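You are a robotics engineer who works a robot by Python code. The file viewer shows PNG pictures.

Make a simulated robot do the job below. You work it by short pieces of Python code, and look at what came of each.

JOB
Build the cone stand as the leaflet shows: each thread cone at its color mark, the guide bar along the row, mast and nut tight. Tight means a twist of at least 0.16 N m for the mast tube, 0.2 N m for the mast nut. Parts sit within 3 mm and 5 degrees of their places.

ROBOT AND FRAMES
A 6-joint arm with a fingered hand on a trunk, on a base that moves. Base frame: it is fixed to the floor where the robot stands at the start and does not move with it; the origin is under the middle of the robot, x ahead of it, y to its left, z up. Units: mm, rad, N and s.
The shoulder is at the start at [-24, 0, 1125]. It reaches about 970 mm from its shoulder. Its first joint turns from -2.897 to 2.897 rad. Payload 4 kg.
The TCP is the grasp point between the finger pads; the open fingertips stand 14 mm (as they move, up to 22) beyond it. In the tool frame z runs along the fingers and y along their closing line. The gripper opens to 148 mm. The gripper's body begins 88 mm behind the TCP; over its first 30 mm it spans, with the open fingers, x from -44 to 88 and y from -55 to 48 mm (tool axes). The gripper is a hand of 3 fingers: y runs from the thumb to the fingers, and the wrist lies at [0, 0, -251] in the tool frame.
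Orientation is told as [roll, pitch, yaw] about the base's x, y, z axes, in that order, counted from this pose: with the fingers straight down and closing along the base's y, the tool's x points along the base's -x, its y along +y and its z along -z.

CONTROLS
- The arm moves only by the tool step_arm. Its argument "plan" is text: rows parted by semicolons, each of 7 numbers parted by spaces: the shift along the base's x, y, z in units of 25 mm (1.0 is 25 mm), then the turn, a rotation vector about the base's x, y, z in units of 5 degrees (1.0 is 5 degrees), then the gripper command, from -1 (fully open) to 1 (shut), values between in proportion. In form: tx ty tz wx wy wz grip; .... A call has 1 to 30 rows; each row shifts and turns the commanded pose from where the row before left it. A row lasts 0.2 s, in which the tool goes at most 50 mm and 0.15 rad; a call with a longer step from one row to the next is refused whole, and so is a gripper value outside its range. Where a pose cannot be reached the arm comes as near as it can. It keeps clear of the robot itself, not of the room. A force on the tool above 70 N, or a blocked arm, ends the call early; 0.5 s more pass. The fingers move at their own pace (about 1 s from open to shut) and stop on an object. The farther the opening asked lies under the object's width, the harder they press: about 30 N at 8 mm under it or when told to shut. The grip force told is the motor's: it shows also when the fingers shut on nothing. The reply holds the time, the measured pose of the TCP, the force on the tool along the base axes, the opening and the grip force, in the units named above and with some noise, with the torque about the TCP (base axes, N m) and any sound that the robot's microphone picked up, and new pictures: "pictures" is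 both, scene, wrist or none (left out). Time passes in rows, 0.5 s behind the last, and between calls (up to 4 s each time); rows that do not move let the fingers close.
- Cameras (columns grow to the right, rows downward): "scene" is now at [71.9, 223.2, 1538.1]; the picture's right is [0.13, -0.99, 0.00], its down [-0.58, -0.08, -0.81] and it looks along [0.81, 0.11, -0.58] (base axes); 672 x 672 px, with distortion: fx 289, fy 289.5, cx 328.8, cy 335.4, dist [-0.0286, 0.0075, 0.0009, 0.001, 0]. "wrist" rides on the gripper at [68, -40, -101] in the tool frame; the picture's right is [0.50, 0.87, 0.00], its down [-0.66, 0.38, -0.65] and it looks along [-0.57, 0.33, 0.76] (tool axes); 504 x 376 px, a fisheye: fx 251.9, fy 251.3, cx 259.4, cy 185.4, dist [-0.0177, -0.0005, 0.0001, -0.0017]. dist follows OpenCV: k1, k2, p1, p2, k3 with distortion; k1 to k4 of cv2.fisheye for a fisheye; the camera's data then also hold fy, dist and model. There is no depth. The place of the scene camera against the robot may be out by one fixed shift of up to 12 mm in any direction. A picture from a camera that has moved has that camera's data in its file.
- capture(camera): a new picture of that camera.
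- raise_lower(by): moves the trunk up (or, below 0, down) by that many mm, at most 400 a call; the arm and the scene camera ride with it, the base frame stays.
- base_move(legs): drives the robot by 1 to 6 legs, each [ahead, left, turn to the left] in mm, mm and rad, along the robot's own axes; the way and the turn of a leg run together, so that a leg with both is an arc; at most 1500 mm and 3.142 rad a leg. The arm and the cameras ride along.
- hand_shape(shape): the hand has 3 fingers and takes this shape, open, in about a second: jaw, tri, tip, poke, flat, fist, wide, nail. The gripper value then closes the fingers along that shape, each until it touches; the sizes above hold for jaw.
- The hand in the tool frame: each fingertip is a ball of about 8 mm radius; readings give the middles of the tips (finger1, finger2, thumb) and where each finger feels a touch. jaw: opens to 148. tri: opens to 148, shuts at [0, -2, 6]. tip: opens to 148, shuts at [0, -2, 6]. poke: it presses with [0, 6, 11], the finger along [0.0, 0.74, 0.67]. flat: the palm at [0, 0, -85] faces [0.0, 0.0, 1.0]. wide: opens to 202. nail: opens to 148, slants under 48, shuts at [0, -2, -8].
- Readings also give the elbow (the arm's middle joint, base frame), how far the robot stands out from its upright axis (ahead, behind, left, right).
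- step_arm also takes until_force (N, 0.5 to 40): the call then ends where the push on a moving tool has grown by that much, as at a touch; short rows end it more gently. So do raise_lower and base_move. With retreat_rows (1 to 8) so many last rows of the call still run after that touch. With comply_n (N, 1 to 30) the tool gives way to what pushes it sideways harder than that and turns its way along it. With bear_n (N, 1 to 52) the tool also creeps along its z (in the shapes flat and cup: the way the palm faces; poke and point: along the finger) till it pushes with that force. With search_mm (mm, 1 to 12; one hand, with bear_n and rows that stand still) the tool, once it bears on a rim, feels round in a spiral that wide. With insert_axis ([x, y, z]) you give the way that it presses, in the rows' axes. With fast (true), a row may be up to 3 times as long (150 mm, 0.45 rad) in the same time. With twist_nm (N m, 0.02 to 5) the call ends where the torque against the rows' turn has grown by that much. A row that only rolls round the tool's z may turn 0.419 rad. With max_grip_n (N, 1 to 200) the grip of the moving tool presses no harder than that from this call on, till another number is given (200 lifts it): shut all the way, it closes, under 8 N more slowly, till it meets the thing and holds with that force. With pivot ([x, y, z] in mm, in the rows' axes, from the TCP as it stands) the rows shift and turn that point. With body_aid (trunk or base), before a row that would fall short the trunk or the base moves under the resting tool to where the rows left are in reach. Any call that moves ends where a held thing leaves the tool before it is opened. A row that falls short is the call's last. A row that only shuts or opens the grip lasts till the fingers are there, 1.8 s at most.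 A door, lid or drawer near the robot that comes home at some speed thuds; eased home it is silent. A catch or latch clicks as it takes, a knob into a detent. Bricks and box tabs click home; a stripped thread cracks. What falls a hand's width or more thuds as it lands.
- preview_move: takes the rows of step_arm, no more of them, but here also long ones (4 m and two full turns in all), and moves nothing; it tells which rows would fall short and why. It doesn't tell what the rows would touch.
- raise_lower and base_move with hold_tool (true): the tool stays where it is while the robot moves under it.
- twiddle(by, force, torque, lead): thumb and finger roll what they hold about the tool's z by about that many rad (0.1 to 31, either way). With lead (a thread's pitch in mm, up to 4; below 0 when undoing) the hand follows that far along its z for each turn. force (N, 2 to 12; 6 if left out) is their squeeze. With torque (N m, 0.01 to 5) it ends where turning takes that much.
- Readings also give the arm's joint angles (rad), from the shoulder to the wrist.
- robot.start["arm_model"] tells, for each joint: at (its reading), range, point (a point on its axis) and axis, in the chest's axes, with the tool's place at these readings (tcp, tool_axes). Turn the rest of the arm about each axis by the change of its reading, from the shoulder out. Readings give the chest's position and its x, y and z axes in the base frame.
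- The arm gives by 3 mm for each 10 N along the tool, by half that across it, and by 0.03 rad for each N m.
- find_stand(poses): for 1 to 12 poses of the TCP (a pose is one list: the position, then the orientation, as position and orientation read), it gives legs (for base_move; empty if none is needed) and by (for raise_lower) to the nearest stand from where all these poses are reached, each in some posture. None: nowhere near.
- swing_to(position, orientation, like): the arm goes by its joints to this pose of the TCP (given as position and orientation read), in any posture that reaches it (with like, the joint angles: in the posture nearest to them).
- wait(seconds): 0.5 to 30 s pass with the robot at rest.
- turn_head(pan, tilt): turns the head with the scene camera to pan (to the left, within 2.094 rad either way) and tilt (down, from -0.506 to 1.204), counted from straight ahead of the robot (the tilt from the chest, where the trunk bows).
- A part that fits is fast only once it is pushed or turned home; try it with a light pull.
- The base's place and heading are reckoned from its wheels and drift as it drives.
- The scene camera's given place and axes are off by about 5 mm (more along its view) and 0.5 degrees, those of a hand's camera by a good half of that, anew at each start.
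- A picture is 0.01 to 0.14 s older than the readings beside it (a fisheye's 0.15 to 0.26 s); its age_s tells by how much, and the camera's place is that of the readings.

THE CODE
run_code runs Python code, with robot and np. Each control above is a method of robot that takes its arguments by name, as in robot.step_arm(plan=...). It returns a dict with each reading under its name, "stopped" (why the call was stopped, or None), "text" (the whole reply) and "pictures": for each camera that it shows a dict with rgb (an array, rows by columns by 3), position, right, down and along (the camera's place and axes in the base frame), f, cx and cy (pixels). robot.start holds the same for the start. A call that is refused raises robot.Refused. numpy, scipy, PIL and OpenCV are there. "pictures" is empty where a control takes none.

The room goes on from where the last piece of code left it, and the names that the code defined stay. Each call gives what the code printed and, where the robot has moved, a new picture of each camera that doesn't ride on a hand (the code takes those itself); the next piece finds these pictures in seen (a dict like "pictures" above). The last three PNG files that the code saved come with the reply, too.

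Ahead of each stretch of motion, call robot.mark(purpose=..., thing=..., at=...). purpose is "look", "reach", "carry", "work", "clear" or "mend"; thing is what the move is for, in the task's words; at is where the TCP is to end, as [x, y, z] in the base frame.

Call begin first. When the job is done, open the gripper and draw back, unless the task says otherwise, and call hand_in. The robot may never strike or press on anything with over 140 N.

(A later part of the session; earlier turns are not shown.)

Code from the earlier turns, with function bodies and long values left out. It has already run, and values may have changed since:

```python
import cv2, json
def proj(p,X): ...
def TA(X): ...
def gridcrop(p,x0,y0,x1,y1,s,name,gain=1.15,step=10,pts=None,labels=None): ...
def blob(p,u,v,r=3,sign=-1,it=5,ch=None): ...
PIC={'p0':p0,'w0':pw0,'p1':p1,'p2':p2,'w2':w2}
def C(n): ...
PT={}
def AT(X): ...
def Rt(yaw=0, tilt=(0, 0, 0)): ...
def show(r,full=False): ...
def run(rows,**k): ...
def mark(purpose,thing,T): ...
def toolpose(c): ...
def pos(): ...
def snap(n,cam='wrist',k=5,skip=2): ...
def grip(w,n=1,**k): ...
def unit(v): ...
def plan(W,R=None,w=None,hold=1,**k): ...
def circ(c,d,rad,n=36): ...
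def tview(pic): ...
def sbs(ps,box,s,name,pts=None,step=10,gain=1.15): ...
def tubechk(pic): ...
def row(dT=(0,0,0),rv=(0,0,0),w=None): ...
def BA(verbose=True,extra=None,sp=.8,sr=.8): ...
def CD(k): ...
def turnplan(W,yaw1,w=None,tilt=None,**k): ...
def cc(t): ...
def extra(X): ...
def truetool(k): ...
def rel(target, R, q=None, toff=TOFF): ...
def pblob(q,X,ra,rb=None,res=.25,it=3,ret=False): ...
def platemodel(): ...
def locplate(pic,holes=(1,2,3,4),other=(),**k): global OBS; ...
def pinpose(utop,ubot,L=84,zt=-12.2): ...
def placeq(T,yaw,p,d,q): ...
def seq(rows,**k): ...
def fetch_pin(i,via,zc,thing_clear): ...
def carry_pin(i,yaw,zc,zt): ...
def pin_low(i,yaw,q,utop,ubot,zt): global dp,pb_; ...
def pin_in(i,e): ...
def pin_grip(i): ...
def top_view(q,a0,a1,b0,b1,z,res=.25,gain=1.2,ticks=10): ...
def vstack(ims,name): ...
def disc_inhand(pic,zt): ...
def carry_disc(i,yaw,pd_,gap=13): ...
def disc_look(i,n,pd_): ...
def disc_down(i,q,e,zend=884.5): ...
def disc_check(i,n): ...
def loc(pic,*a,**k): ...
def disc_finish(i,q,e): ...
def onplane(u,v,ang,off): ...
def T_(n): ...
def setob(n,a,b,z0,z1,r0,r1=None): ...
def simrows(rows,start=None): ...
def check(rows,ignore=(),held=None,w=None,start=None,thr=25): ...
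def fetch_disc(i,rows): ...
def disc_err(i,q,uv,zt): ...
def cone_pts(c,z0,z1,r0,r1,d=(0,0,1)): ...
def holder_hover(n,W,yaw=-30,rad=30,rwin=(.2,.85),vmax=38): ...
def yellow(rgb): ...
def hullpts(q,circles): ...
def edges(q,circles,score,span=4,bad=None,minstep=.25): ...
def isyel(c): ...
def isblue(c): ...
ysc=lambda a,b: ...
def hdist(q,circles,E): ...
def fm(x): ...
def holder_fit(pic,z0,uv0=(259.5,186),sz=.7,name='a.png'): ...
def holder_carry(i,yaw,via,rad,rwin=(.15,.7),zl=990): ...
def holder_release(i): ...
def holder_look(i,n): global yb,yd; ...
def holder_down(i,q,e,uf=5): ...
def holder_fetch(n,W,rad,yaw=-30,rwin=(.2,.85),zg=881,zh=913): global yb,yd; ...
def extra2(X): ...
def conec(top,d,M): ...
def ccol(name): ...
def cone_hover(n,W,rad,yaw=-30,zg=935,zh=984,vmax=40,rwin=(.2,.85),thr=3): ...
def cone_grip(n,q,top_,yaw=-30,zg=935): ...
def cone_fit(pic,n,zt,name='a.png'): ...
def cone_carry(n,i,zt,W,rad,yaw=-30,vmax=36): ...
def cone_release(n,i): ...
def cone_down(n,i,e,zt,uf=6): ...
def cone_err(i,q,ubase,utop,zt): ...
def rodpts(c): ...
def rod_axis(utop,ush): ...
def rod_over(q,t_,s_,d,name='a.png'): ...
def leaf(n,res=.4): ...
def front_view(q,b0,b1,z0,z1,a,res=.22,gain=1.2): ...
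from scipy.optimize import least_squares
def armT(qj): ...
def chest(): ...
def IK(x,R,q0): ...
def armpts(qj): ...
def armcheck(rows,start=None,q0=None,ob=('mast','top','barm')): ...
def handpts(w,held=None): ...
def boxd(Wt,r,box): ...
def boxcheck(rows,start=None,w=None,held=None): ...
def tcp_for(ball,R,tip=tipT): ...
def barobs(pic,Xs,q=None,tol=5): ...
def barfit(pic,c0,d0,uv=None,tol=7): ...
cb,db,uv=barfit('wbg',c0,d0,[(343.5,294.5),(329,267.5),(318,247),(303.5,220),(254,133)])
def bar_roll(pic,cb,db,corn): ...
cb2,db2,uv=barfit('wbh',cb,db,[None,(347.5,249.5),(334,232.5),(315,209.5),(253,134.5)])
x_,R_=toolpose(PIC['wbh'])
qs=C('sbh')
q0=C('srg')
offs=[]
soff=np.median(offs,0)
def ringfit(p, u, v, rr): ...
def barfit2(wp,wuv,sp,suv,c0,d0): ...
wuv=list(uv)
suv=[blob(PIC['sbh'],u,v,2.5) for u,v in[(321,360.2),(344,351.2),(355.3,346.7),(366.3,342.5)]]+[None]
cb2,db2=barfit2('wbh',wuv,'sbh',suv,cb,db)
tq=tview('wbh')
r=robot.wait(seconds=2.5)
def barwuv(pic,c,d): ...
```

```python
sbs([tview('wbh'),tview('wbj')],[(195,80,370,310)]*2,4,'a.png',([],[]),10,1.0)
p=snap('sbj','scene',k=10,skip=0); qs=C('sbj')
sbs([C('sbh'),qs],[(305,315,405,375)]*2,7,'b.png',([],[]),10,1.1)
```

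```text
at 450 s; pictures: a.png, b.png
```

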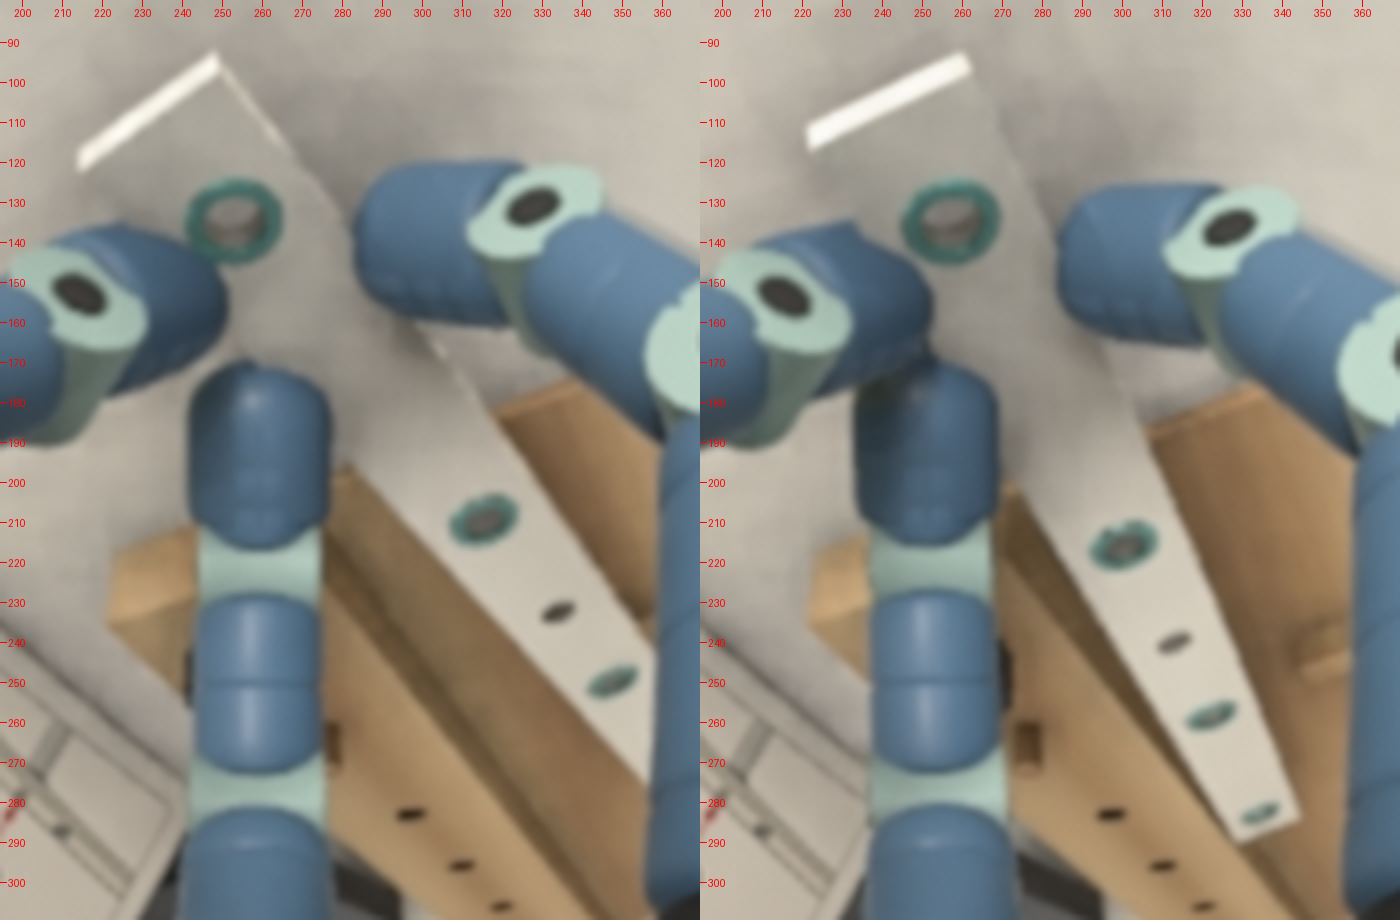

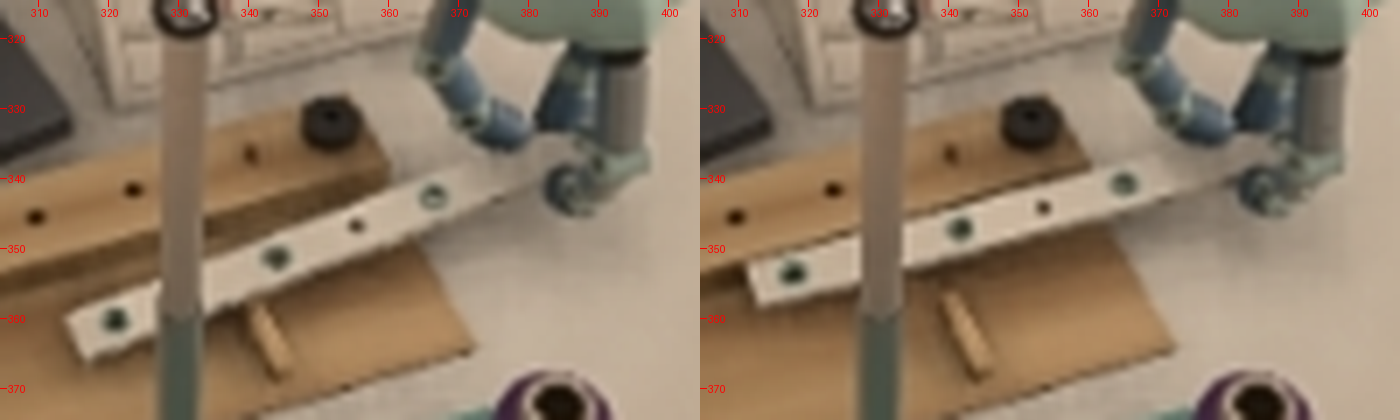

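```python
cb3,db3=barfit2('wbj',[blob(PIC['wbj'],334.5,282.7,5),blob(PIC['wbj'],322.3,258.2,6),blob(PIC['wbj'],313,240,4),ringfit(PIC['wbj'],300.5,215.5,9),ringfit(PIC['wbj'],257,135,12)],None,None,cb2,db2)
bar_roll('wbj',cb3,db3,[(222,117.5),(262.5,97)])
for (a_,b_,yw) in [(838,0,30),(838,-20,30),(838,-30,30),(842,-35,30),(825,-25,-30),(846,-40,30)]:
    st=(AT([a_,b_,871.]),Rt(yw)); print(a_,b_,yw); armcheck([row(w=46)],st); check([row(w=46)],start=st,w=46,thr=45); boxcheck([row(w=46)],st,w=46)
```

```text
bar wbj centre [-47.49  75.54  14.47] az 125.48 droop 3.47 at grip [1.75 6.45 9.33] res [-0.1 -0.3  0.   0.4  0.2  0.3 -0.2 -0.5  0.   0.1]
   ends [array([877.7,   7.9, 868.2]), array([ 869.6, -113.6,  875.5]), array([ 861.6, -235.1,  882.9])]
roll 9.0 half [10.6 -0.2] [-0.25  0.22 -0.32  0.1 ] n0 [ 0.81  0.58 -0.  ] m0 [ 0.04 -0.05  1.  ]
838 0 30
forearm {'tops': (0.0, 0), 'topc': (3.2, 0), 'mast': (8.9, 0)} q7 -1.97 -1.97 q5 -0.02 -0.02 q6 0.63 0.63
clear {'mast': (17.2, 'f1', 0), 'collar': (22.6, 'f1', 0), 'topc': (23.9, 'wrist', 0), 'tops': (30.8, 'wrist', 0)}
boxes {'board': (3.8, 'f1', 0), 'table': (8.0, 'f1', 0), 'block': (20.5, 'f2', 0)}
838 -20 30
forearm {'tops': (5.1, 0), 'topc': (7.5, 0), 'mast': (12.9, 0)} q7 -2.02 -2.02 q5 -0.01 -0.01 q6 0.63 0.63
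clear {'mast': (23.3, 'f1', 0), 'topc': (26.4, 'wrist', 0), 'collar': (27.2, 'f1', 0), 'tops': (33.3, 'wrist', 0), 'peg': (40.5, 'th', 0)}
boxes {'board': (3.8, 'f1', 0), 'table': (8.0, 'f1', 0), 'ribR': (8.8, 'th', 0), 'block': (20.5, 'th', 0)}
838 -30 30
forearm {'tops': (9.2, 0), 'topc': (11.1, 0), 'mast': (16.4, 0)} q7 -2.04 -2.04 q5 -0.01 -0.01 q6 0.63 0.63
clear {'mast': (29.2, 'f1', 0), 'topc': (29.2, 'wrist', 0), 'collar': (32.1, 'f1', 0), 'tops': (36.0, 'wrist', 0), 'peg': (37.5, 'th', 0)}
boxes {'ribR': (0.4, 'th', 0), 'board': (3.8, 'f1', 0), 'table': (8.0, 'f1', 0), 'block': (20.5, 'th', 0)}
842 -35 30
forearm {'tops': (13.6, 0), 'topc': (15.4, 0), 'mast': (20.8, 0)} q7 -2.05 -2.05 q5 -0.01 -0.01 q6 0.64 0.64
clear {'peg': (32.8, 'th', 0), 'topc': (34.6, 'wrist', 0), 'mast': (35.4, 'wrist', 0), 'collar': (37.8, 'f1', 0), 'tops': (41.3, 'wrist', 0), 'nut': (44.4, 'th', 0)}
boxes {'ribR': (-1.3, 'th', 0), 'board': (3.8, 'f1', 0), 'table': (8.0, 'f1', 0), 'block': (16.8, 'th', 0)}
825 -25 -30
forearm {'tops': (-0.5, 0), 'topc': (1.1, 0), 'mast': (6.3, 0)} q7 -0.98 -0.98 q5 -0.01 -0.01 q6 0.6 0.6
clear {'mast': (-1.3, 'cam', 0), 'c3': (14.9, 'cam', 0), 'topc': (15.4, 'wrist', 0), 'tops': (22.4, 'wrist', 0), 'collar': (35.4, 'f1', 0), 'c2': (43.0, 'cam', 0)}
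boxes {'board': (3.8, 'f1', 0), 'ribR': (4.4, 'th', 0), 'table': (8.0, 'f1', 0), 'block': (13.3, 'f2', 0)}
846 -40 30
forearm {'tops': (18.0, 0), 'topc': (19.9, 0), 'mast': (25.1, 0)} q7 -2.06 -2.06 q5 -0.01 -0.01 q6 0.64 0.64
clear {'peg': (28.4, 'th', 0), 'nut': (38.8, 'th', 0), 'topc': (40.1, 'wrist', 0), 'mast': (40.9, 'wrist', 0), 'collar': (43.6, 'f1', 0)}
boxes {'ribR': (1.5, 'th', 0), 'board': (3.8, 'f1', 0), 'table': (8.0, 'f1', 0), 'block': (13.2, 'th', 0)}
at 450 s; pictures: none, as the robot has not moved
```

```python
Rs=Rt(31.6,[6.5,0,0]); gpt=cb3-db3*85
d_w=TA(Rs@db3); print('bar dir',d_w)
# bar line at the rib at a=840, centre at b=-182
cw=np.array([0,-182.,0]); cw[0]=840-d_w[0]*(108); cw[2]=860+9
xs=TA(AT(cw)-Rs@cb3); print(xs, 'ends',cw+d_w*122,cw-d_w*122)
held=[[*(cb3+db3*s+np.array([0,0,2.])),3] for s in np.linspace(-122,122,25)]
P0=pos()
mark('mend','guide bar',xs-[0,0,9])
rows=plan([P0+[-8,-8,6],[xs[0]+6,xs[1]+15,888],xs],Rs,None,rwin=(0,.6),hold=2,rad=30,vmax=16,acc=5); print(len(rows))
boxcheck(rows,held=held,w=25); 
run(rows,until_force=None) if False else run(rows)
snap('wbk'); p=snap('sbk','scene',k=8,skip=0)
gridcrop(C('wbk'),140,60,400,330,4,'a.png',step=20); gridcrop(C('sbk'),320,305,440,380,9,'b.png')
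```

```text
bar dir [0.06749356 0.9963282  0.05267568]
[ 831.84415313 -272.28965085  873.2743499 ] ends [840.94490987 -60.447959   875.4264329 ] [ 824.47648074 -303.552041    862.5735671 ]
11
boxes {'block': (7.1, 'held', 0), 'ribR': (7.6, 'held', 8), 'table': (8.3, 'th', 8), 'board': (11.4, 'held', 0)}
t 451.9 T [ 832.  -271.5  872.8] yaw 31.5 zax [0.11 6.37] F [-0.6  1.2  0.3] M [-0.026  0.019  0.01 ] w 23.9 ff 13.8 stop None
   tips [[18.3, 12.3, 5.6], [-9.9, -0.1, 1.2], [0.3, -12.0, 2.2]] q [0.457, 0.709, 0.0, 1.574, 0.222, 0.799, -2.735]
   | mean force: [-0.11, -0.24, -0.12]
   | touch: [[13.8, 9.1, 5.4], [-6.4, 2.7, 5.1], [3.9, -9.3, 2.6]]
   | joints allow a turn about the tool's z of: [5.76, -0.175]
at 452 s; pictures: scene, a.png, b.png
```

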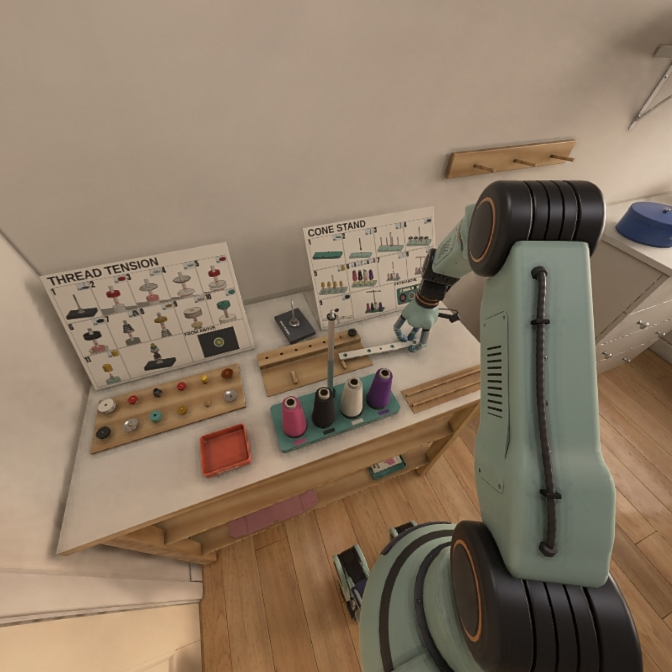

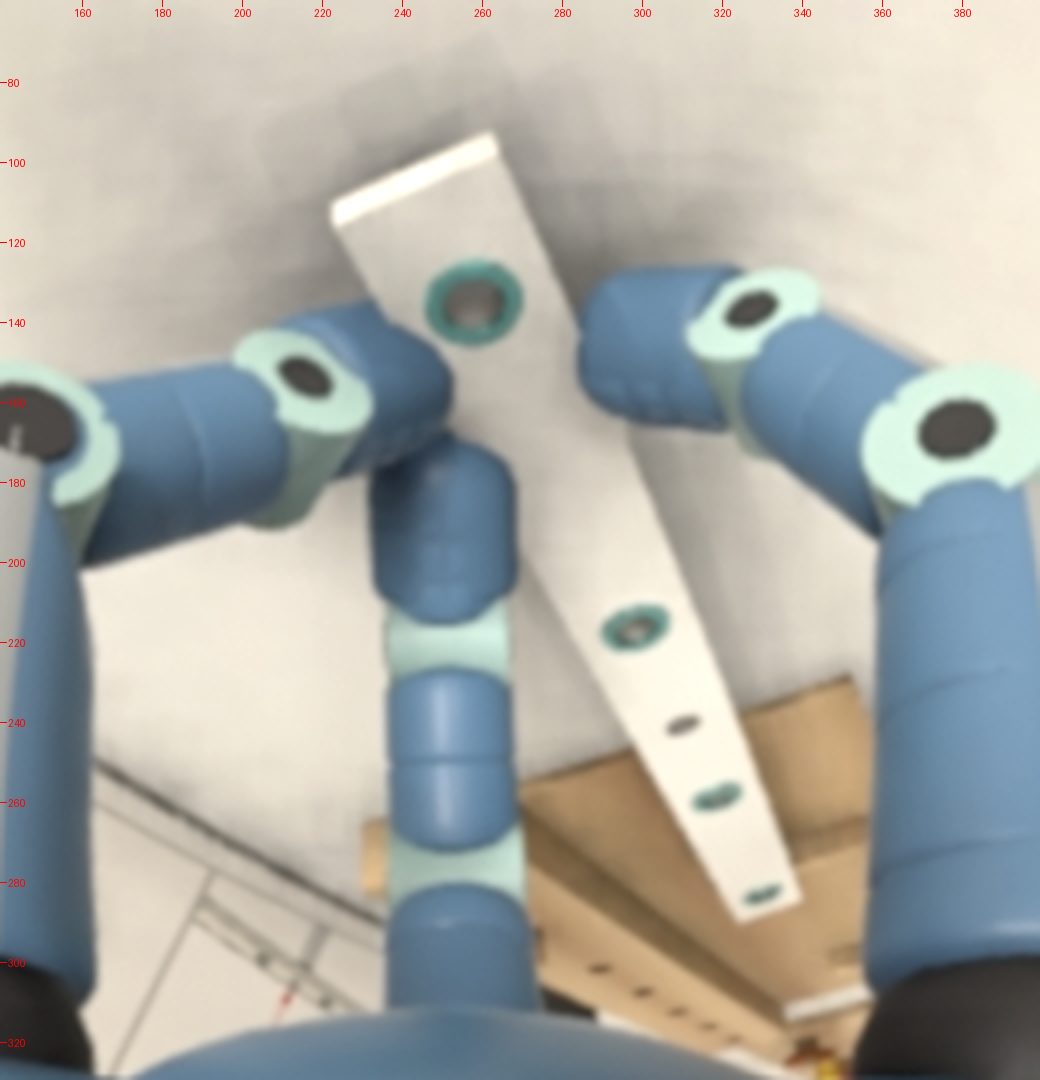

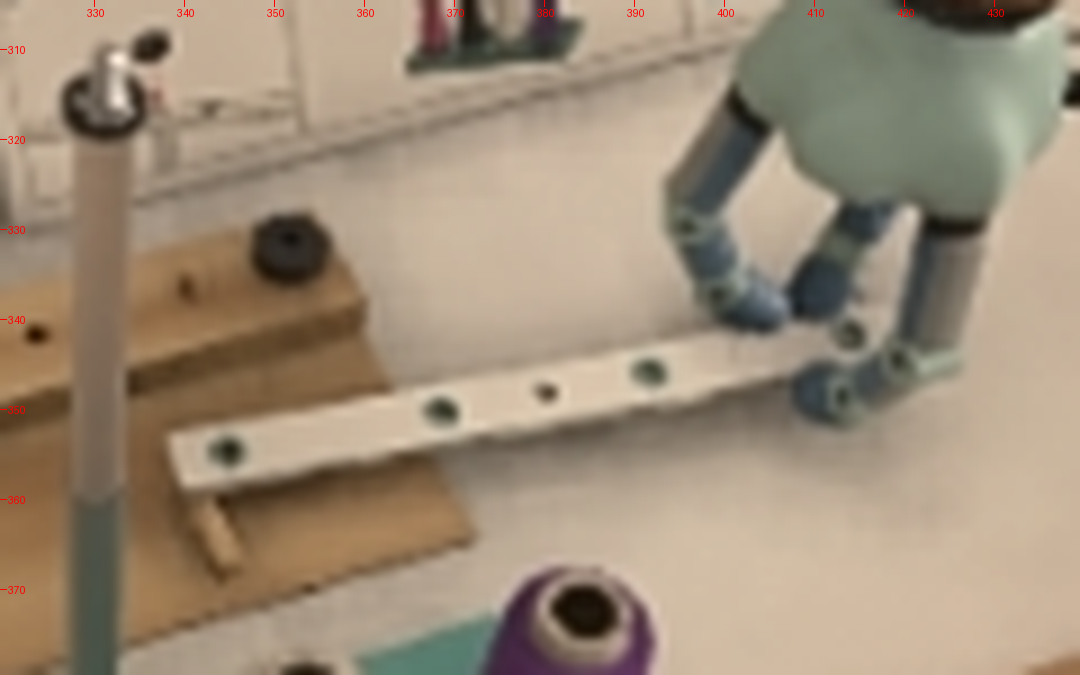

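```python
cb4,db4=barfit2('wbk',[blob(PIC['wbk'],330,283,5),blob(PIC['wbk'],318.5,258.7,6),blob(PIC['wbk'],310,240.5,4),ringfit(PIC['wbk'],298.3,216.3,9),ringfit(PIC['wbk'],258,135,12)],'sbk',[blob(PIC['sbk'],u,v,2.5) for u,v in[(344.7,354.5),(368.5,350),(380,348),(391.5,345.8)]]+[None],cb3,db3)
x_,R_=toolpose(PIC['wbk']); atrib=TA(x_+R_@(cb4+db4*112)); cen=TA(x_+R_@cb4); print(atrib,cen)
da=np.clip(836-atrib[0],-12,0); dbb=np.clip(-181.5-cen[1],-3,3)
rows=[row([da*.5,dbb*.5,-1]),row([da*.5,dbb*.5,-1.5])]+[row([0,0,-1.5])]*6
r=run(rows,until_force=1.8)
snap('wbl',k=2)
```

```text
bar wbk centre [-47.58  72.29  13.04] az 127.4 droop 5.36 at grip [3.82 5.06 5.09] res [ 0.2 -0.1 -0.  -0.2  0.1  0.1 -0.2  0.1  0.1 -0.1 -0.2 -0.3 -0.1 -0.2 -0.1 -0.3 -0.1 -0.1]
   ends [array([848. , -62.4, 872.8]), array([ 835.8, -183.7,  870.5]), array([ 823.6, -305.1,  868.3])]
[847.00119309 -72.31567586 872.59418794] [ 835.81731244 -183.73710382  870.5481661 ]
t 453.9 T [ 821.9 -268.8  865.1] yaw 31.5 zax [0.11 6.37] F [ 0.  -0.3  0.8] M [-0.045  0.025  0.01 ] w 24.5 ff 14.1 stop stopped in row 7: the force on the tool changed by as much as was asked; the commanded pose now lies on the row's line, as far along as the tool got
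   tips [[20.2, 10.6, 5.1], [-8.8, 1.3, -0.5], [0.3, -12.0, 2.2]] q [0.463, 0.7, 0.0, 1.62, 0.23, 0.764, -2.752]
   | touch: [[15.9, 8.8, 5.3], [-4.7, 4.0, 4.9], [3.6, -9.7, 2.7]]
   | joints allow a turn about the tool's z of: [5.76, -0.175]
   | stopped in row 7: the force on the tool changed by as much as was asked; the commanded pose now lies on the row's line, as far along as the tool got
at 454 s; pictures: scene
```

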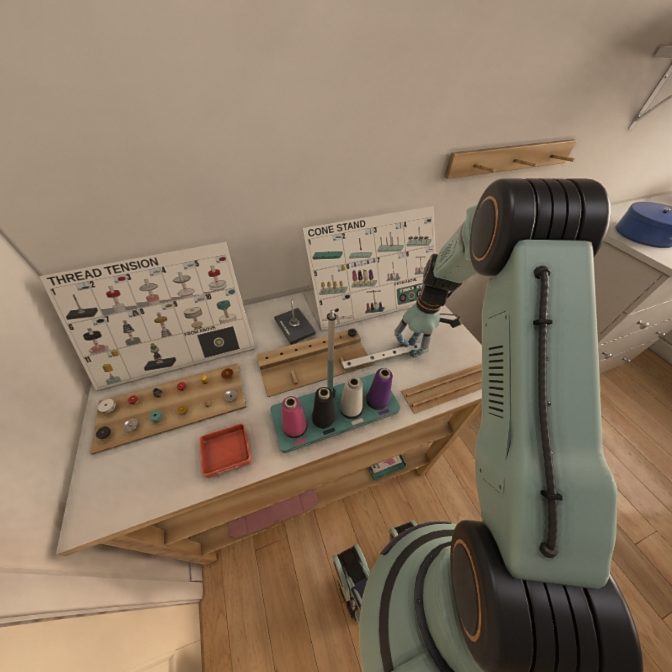

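```python
snap('wbl'); p=snap('sbl','scene',k=8,skip=0)
gridcrop(C('wbl'),140,60,400,330,4,'a.png',step=20); gridcrop(C('sbl'),320,305,440,380,9,'b.png',pts=[AT([a_,b_,862.3]) for a_ in(811,851.5) for b_ in(-74,-65.5)])
```

```text
at 454 s; pictures: a.png, b.png
```

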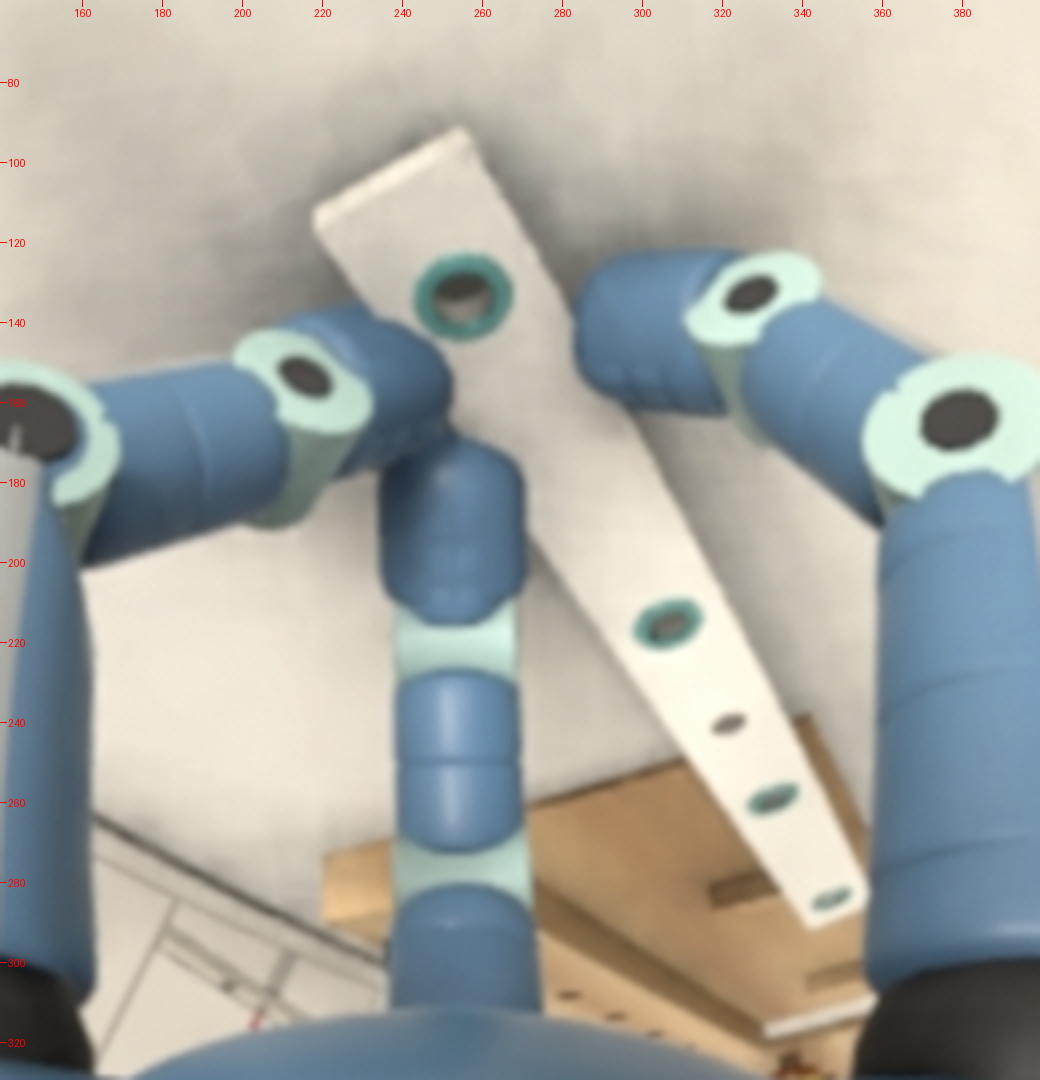

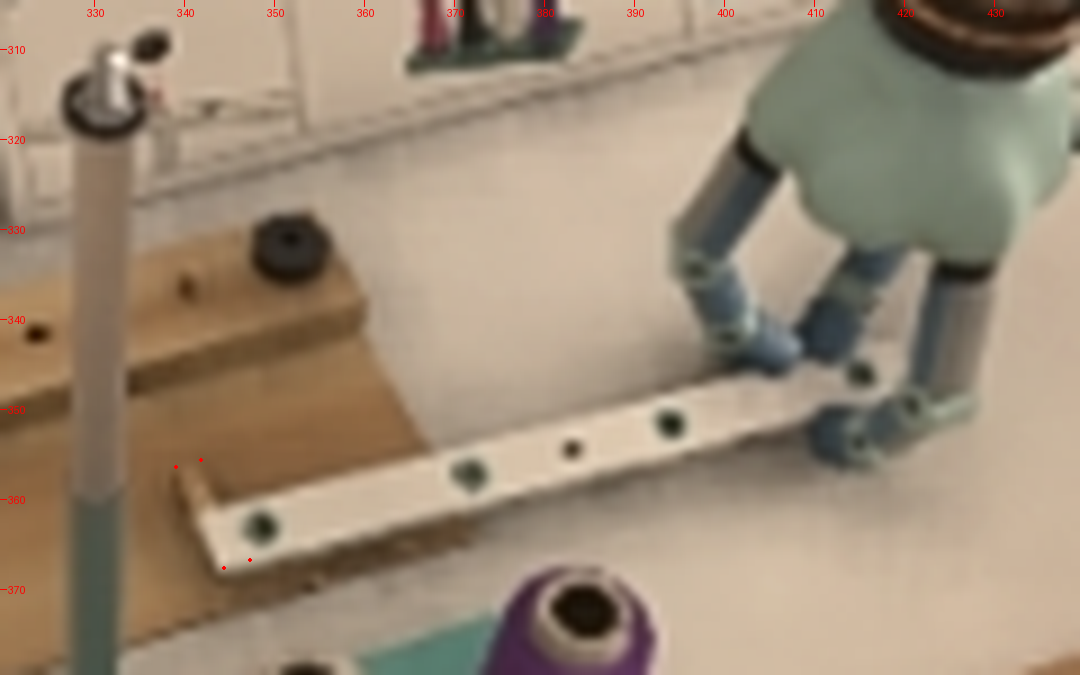

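```python
r=run([row([4,0.3,0.8]),row([6,0.4,0]),row([0,0,-0.3],w=28),row([0,0,1.5],w=36),row([0,0,2],w=46),row([0,0,3],w=50)])
snap('wbm'); p=snap('sbm','scene',k=8,skip=0)
gridcrop(C('wbm'),140,60,400,330,4,'a.png',step=20); gridcrop(C('sbm'),320,305,440,380,9,'b.png',pts=[AT([a_,b_,862.3]) for a_ in(811,851.5) for b_ in(-74,-65.5)])
```

```text
t 455.4 T [ 830.3 -268.6  871.4] yaw 31.5 zax [0.11 6.37] F [-0.4  0.  -0.3] M [-0.016  0.016 -0.01 ] w 49.4 ff 0.1 stop None
   tips [[28.4, 16.1, 6.6], [-28.9, 17.4, 5.9], [-0.1, -32.6, 5.8]] q [0.456, 0.703, 0.0, 1.585, 0.223, 0.792, -2.737]
   | joints allow a turn about the tool's z of: [5.76, -0.175]
at 455 s; pictures: scene, a.png, b.png
```

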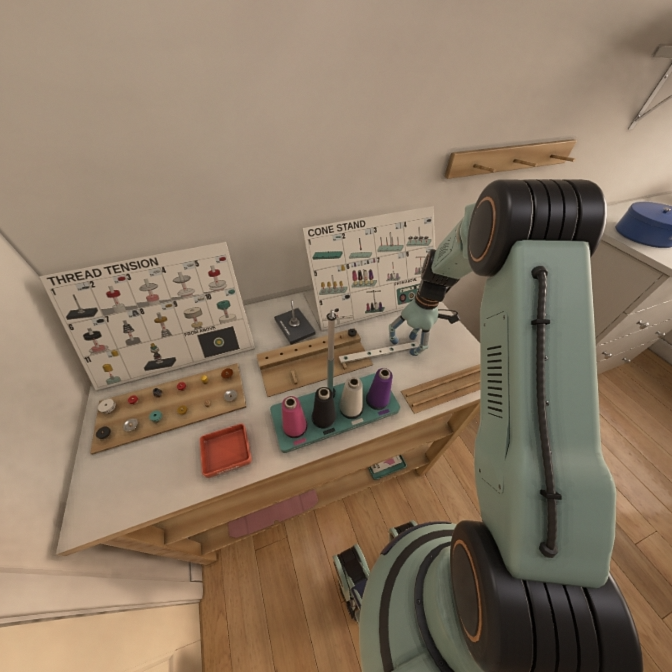

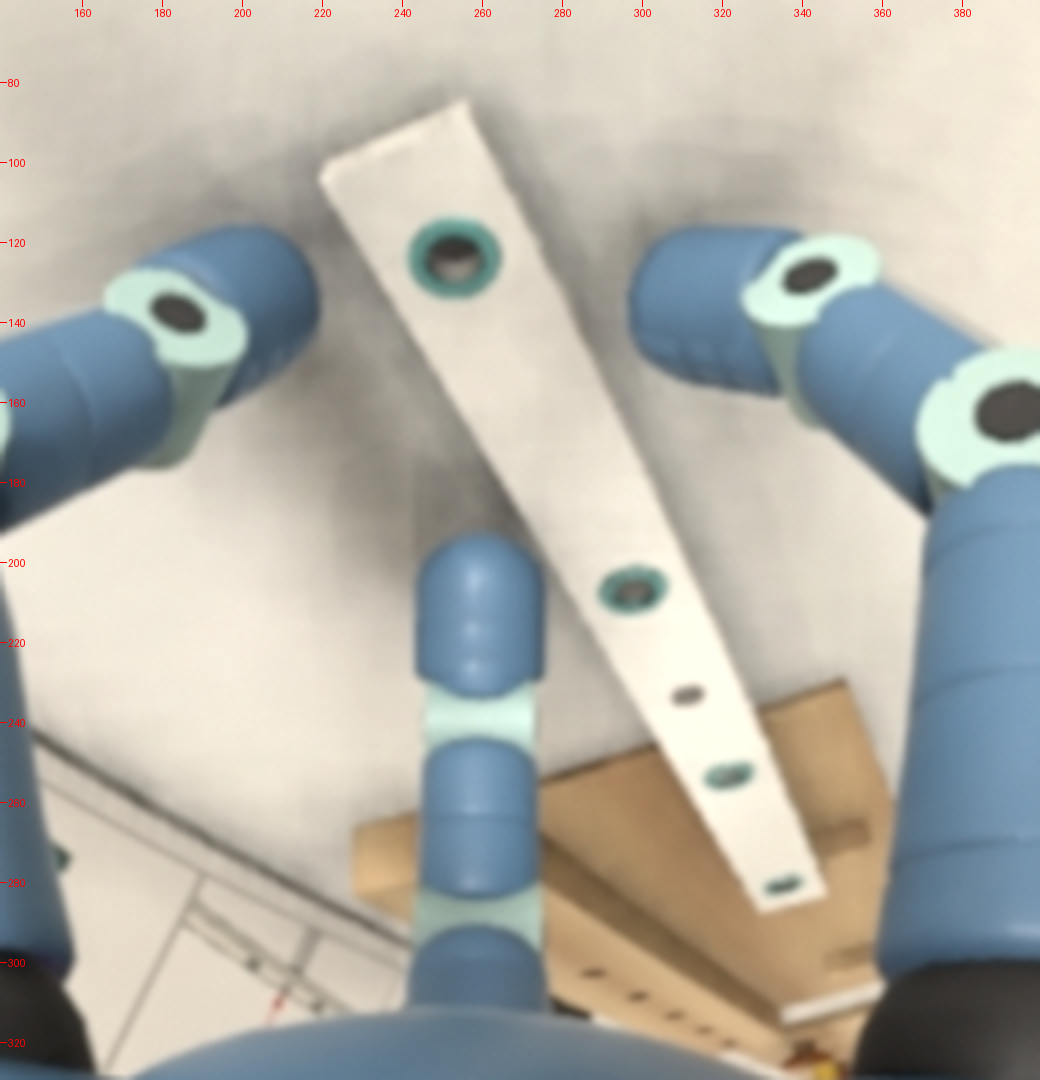

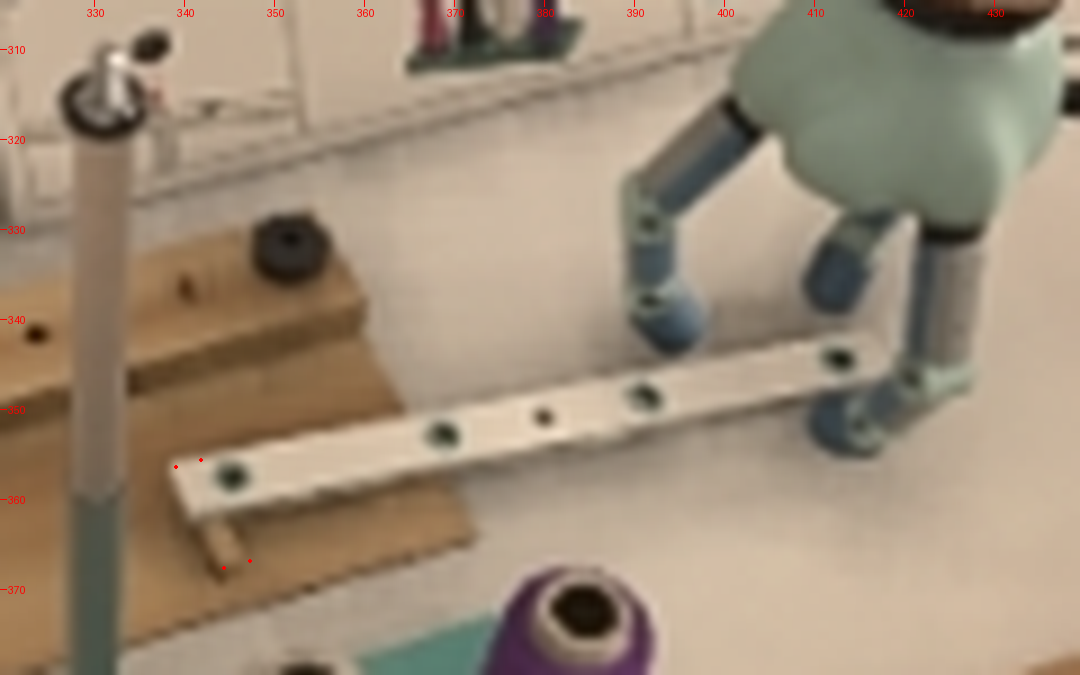

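```python
cb5,db5=barfit2('wbm',[blob(PIC['wbm'],335.3,280.5,5),blob(PIC['wbm'],321.7,253.2,6),blob(PIC['wbm'],311.3,233,4),ringfit(PIC['wbm'],297.6,206.8,9),ringfit(PIC['wbm'],253,124,12)],'sbm',[blob(PIC['sbm'],u,v,2.5) for u,v in[(345.2,357.3),(368.7,352.8),(379.8,350.8),(391,348.5),(412.5,344.3)]],cb4,db4)
x_,R_=toolpose(PIC['wbm']); Bc=TA(x_+R_@cb5); bd=TA(R_@db5); ang=np.degrees(np.arctan2(-bd[0],bd[1])); print(Bc,bd,ang)
nb=unit(np.array([bd[1],-bd[0],0])); Rg=Rt(30+ang,2.0*nb); Gp=Bc+nb*6.0; print(Gp)
P0=pos(); xh=np.array([Gp[0],Gp[1],882])
rows=plan([P0+[0,5,12],[Gp[0]-1,Gp[1]-20,888],xh],Rg,46,rwin=(.1,.9),hold=2,rad=25,vmax=26,acc=8); print(len(rows)); boxcheck(rows); check(rows)
boxcheck([row([0,0,-9],w=46)]*2,(AT(xh),Rg),w=46)
mark('reach','guide bar',[Gp[0],Gp[1],865]); run(rows)
snap('wbn'); x_,R_=toolpose(PIC['wbn']); c0=R_.T@(AT(Bc)-x_); d0=R_.T@AT(bd)
gridcrop(tview('wbn'),140,0,400,300,4,'a.png',step=20,pts=[c0+d0*s for s in(105,35,0,-35,-105)])
```

```text
bar wbm centre [-44.53  72.05  18.02] az 125.13 droop 2.94 at grip [ 4.31  2.62 13.66] res [ 0.1 -0.1 -0.3 -0.1  0.1  0.3  0.2  0.1 -0.1 -0.2 -0.1  0.1 -0.2  0.2  0.1  0.  -0.1  0.1 -0.   0.1]
   ends [array([837.9, -60.4, 870.4]), array([ 830.6, -182. ,  863.1]), array([ 823.4, -303.5,  855.7])]
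[ 830.62237752 -181.98067168  863.09175784] [0.05943199 0.99641441 0.06021763] -3.413411580788198
[ 836.61173303 -182.33791189  863.09175784]
9
boxes {'table': (6.2, 'th', 0), 'board': (17.6, 'f2', 6)}
clear {}
boxes {'table': (0.1, 'th', 1), 'board': (2.9, 'f2', 1), 'block': (17.6, 'f2', 1)}
t 457.3 T [ 835.3 -183.5  882.7] yaw 26.7 zax [0.15 2.  ] F [-0.1 -0.3  0.8] M [-0.025 -0.013  0.   ] w 45.7 ff 0.1 stop None
   tips [[26.8, 15.7, 6.1], [-27.4, 15.4, 6.2], [-0.3, -30.4, 6.6]] q [0.272, 0.609, 0.0, 1.721, 0.112, 0.693, -2.391]
   | mean force: [-0.08, -0.16, -0.49]
   | joints allow a turn about the tool's z of: [5.411, -0.524]
at 457 s; pictures: scene, a.png
```

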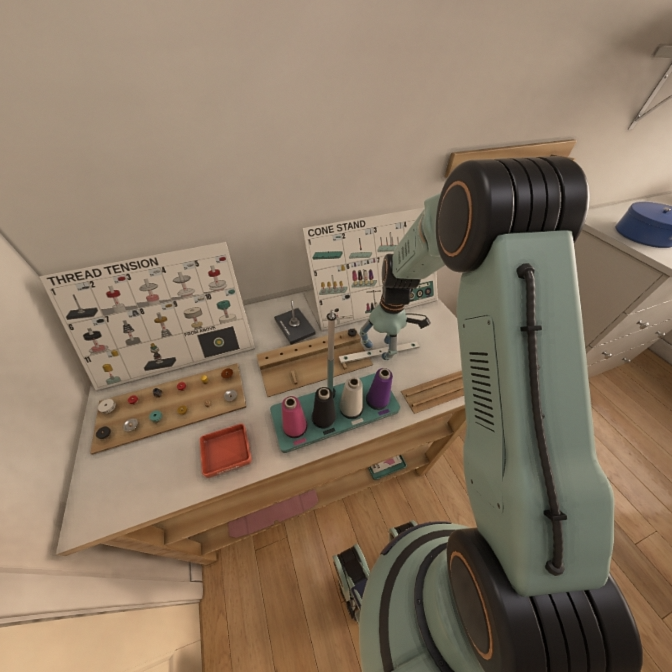

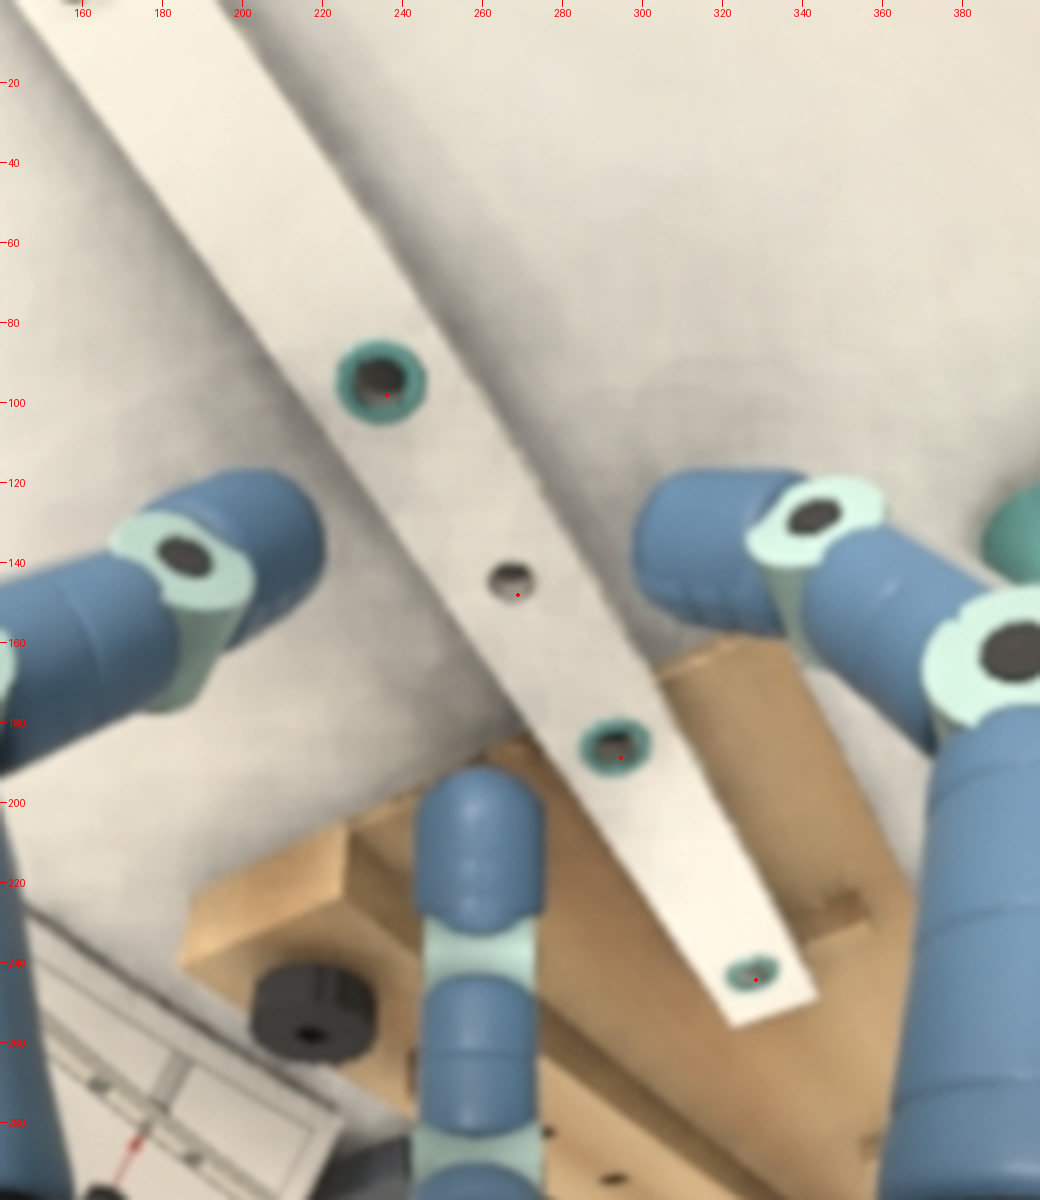

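```python
P_=PIC['wbn']
cb6,db6=barfit2('wbn',[ringfit(P_,327.5,242.7,7),ringfit(P_,293,186,9.5),(267.3,145),ringfit(P_,234.7,95,12),None],None,None,c0,d0)
x_,R_=toolpose(P_); Bc=TA(x_+R_@cb6); print(Bc, TA(x_))
Gp=Bc+nb*6.0; Gp[2]=869; d=Gp-TA(x_); d[1]-=2*np.radians(2)*0; print(d)
rows=[row([d[0]*.6,d[1]*.6,d[2]*.3]),row([d[0]*.4,d[1]*.4,d[2]*.4]),row([0,0,d[2]*.3])]+[row([0,0,-1.2])]*6
r=run(rows,until_force=2)
snap('wbo'); P_=PIC['wbo']; x_,R_=toolpose(P_); c0=R_.T@(AT(Bc)-x_)
gridcrop(tview('wbo'),140,40,400,300,4,'a.png',step=20,pts=[c0+db6*s for s in(105,35,0,-35,-105)]); print(c0)
```

```text
bar wbn centre [ 3.94  2.11 21.68] az 120.08 droop -1.65 at grip [ 46.52 -71.41  24.12] res [-0.1  0.   0.1 -0.1  0.  -0.  -0.1  0. ]
   ends [array([838. , -62.1, 869.7]), array([ 830.7, -183.6,  861.7]), array([ 823.4, -305.1,  853.7])]
[ 830.70192545 -183.60688472  861.70270805] [ 835.08335819 -184.52306619  883.38119227]
[  1.60792277   0.55894126 -14.38119227]
t 459.3 T [ 838.  -182.3  866.1] yaw 26.7 zax [0.15 2.  ] F [-0.3  0.4  1.1] M [-0.041 -0.029  0.   ] w 45.7 ff 0.1 stop stopped in row 7: the force on the tool changed by as much as was asked; the commanded pose now lies on the row's line, as far along as the tool got
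   tips [[26.8, 15.7, 6.1], [-27.4, 15.4, 6.2], [-0.3, -30.4, 6.6]] q [0.269, 0.646, 0.0, 1.709, 0.115, 0.667, -2.389]
   | touch: [-, -, [5.2, -33.6, 15.7]]
   | joints allow a turn about the tool's z of: [5.411, -0.524]
   | stopped in row 7: the force on the tool changed by as much as was asked; the commanded pose now lies on the row's line, as far along as the tool got
[7.70957509 2.32339225 5.02693167]
at 459 s; pictures: scene, a.png
```

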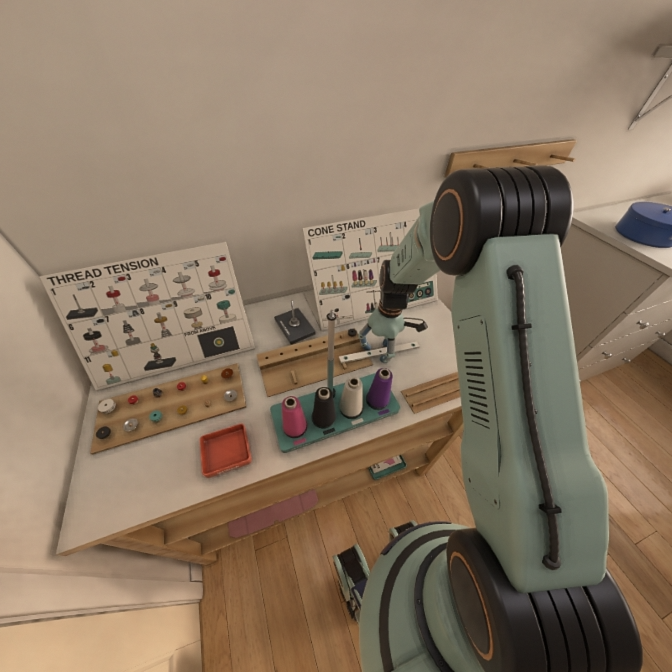

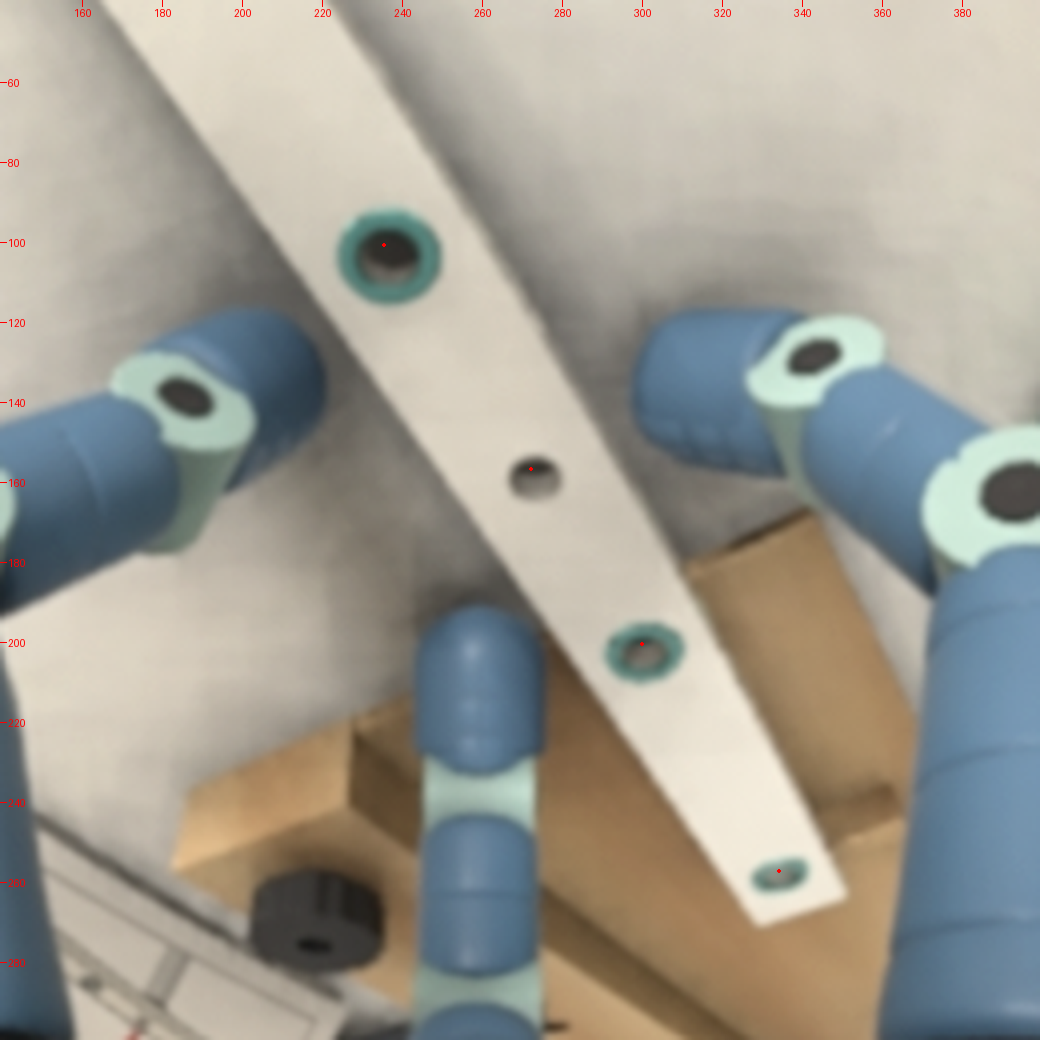

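```python
def barnow(pic,c,d,tol=9,idx=(0,1,2,3)):
    tq=tview(pic); S=(105,35,0,-35,-105)
    for it in range(2):
        out=[]
        for i,s in enumerate(S):
            X=c+d*s; u,v=proj(tq,X)[0]; rr=(3.6 if s==0 else 6)*tq['f']/np.linalg.norm(X-tq['position'])
            w_=None
            if i in idx and s!=0:
                try:
                    w_=ringfit(PIC[pic],u,v,rr+(5 if it==0 else 0)); w_=ringfit(PIC[pic],*w_,rr)
                except Exception: w_=None
                if w_ is not None and np.hypot(w_[0]-u,w_[1]-v)>tol+6: w_=None
            out.append(w_)
        if sum(o is not None for o in out)<3: print('too few',out); return c,d
        import io,contextlib
        if it==0:
            with contextlib.redirect_stdout(io.StringIO()): c,d=barfit2(pic,out,None,None,c,d)
        else: c,d=barfit2(pic,out,None,None,c,d)
    return c,d
cb7,db7=barnow('wbo',c0,db6)
r=grip(12,2,max_grip_n=14)
snap('wbp'); cb8,db8=barnow('wbp',cb7,db7)
mark('carry','guide bar',[750,2,1148])
r=run([row([0,0,2]),row([0,0,5]),row([0,0,8]),row([0,0,6]),row(),row()])
snap('wbq'); cb9,db9=barnow('wbq',cb8,db8)
sbs([tview('wbp'),tview('wbq')],[(180,60,370,300)]*2,3.8,'a.png',([cb8+db8*s for s in(105,35,0,-35)],[cb9+db9*s for s in(105,35,0,-35)]),10,1.0)
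```

```text
bar wbo centre [6.82 3.49 4.72] az 120.06 droop -1.63 at grip [ 49.39 -70.05   7.14] res [-0.  0.  0. -0. -0.  0.]
   ends [array([838. , -60.7, 870.1]), array([ 831. , -182.2,  862.1]), array([ 823.9, -303.7,  854. ])]
t 460.8 T [ 838.1 -182.3  865.9] yaw 26.7 zax [0.23 2.1 ] F [-1.3 -0.6  0.3] M [0.016 0.016 0.   ] w 24.8 ff 14.5 stop None
   tips [[20.1, 11.7, 6.1], [-11.5, 5.0, 3.0], [-0.1, -15.2, 3.1]] q [0.269, 0.648, 0.0, 1.709, 0.115, 0.667, -2.391]
   | mean force: [0.14, 0.01, 0.2]
   | touch: [[15.9, 8.5, 4.7], [-6.9, 7.4, 3.3], [5.8, -12.1, 3.6]]
   | joints allow a turn about the tool's z of: [5.411, -0.524]
bar wbp centre [5.37 3.61 2.7 ] az 123.49 droop -1.38 at grip [ 52.26 -67.26   4.75] res [-0.  0.  0. -0. -0.  0.]
   ends [array([846.5, -60.6, 871.5]), array([ 832.3, -181.6,  863.9]), array([ 818. , -302.5,  856.4])]
t 462.2 T [ 839.6 -181.5  887.1] yaw 26.7 zax [0.25 1.92] F [ 0.7 -0.3 -0.8] M [-0.01   0.035 -0.05 ] w 24.8 ff 14.1 stop None
   tips [[18.6, 11.7, 6.3], [-10.3, 2.0, 1.2], [-0.5, -12.7, 3.3]] q [0.267, 0.607, 0.0, 1.707, 0.11, 0.707, -2.382]
   | mean force: [-0.24, -0.2, -0.25]
   | touch: [[14.9, 8.7, 4.9], [-5.5, 4.5, 1.8], [3.7, -9.7, 2.5]]
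   | joints allow a turn about the tool's z of: [5.411, -0.524]
bar wbq centre [6.15 3.45 2.71] az 124.76 droop -2.66 at grip [ 54.56 -66.3    6.65] res [-0.1  0.   0.1 -0.  -0.   0. ]
   ends [array([849.3, -61. , 895.6]), array([ 832.1, -181.4,  885.5]), array([ 814.8, -301.7,  875.4])]
at 462 s; pictures: scene, a.png
```

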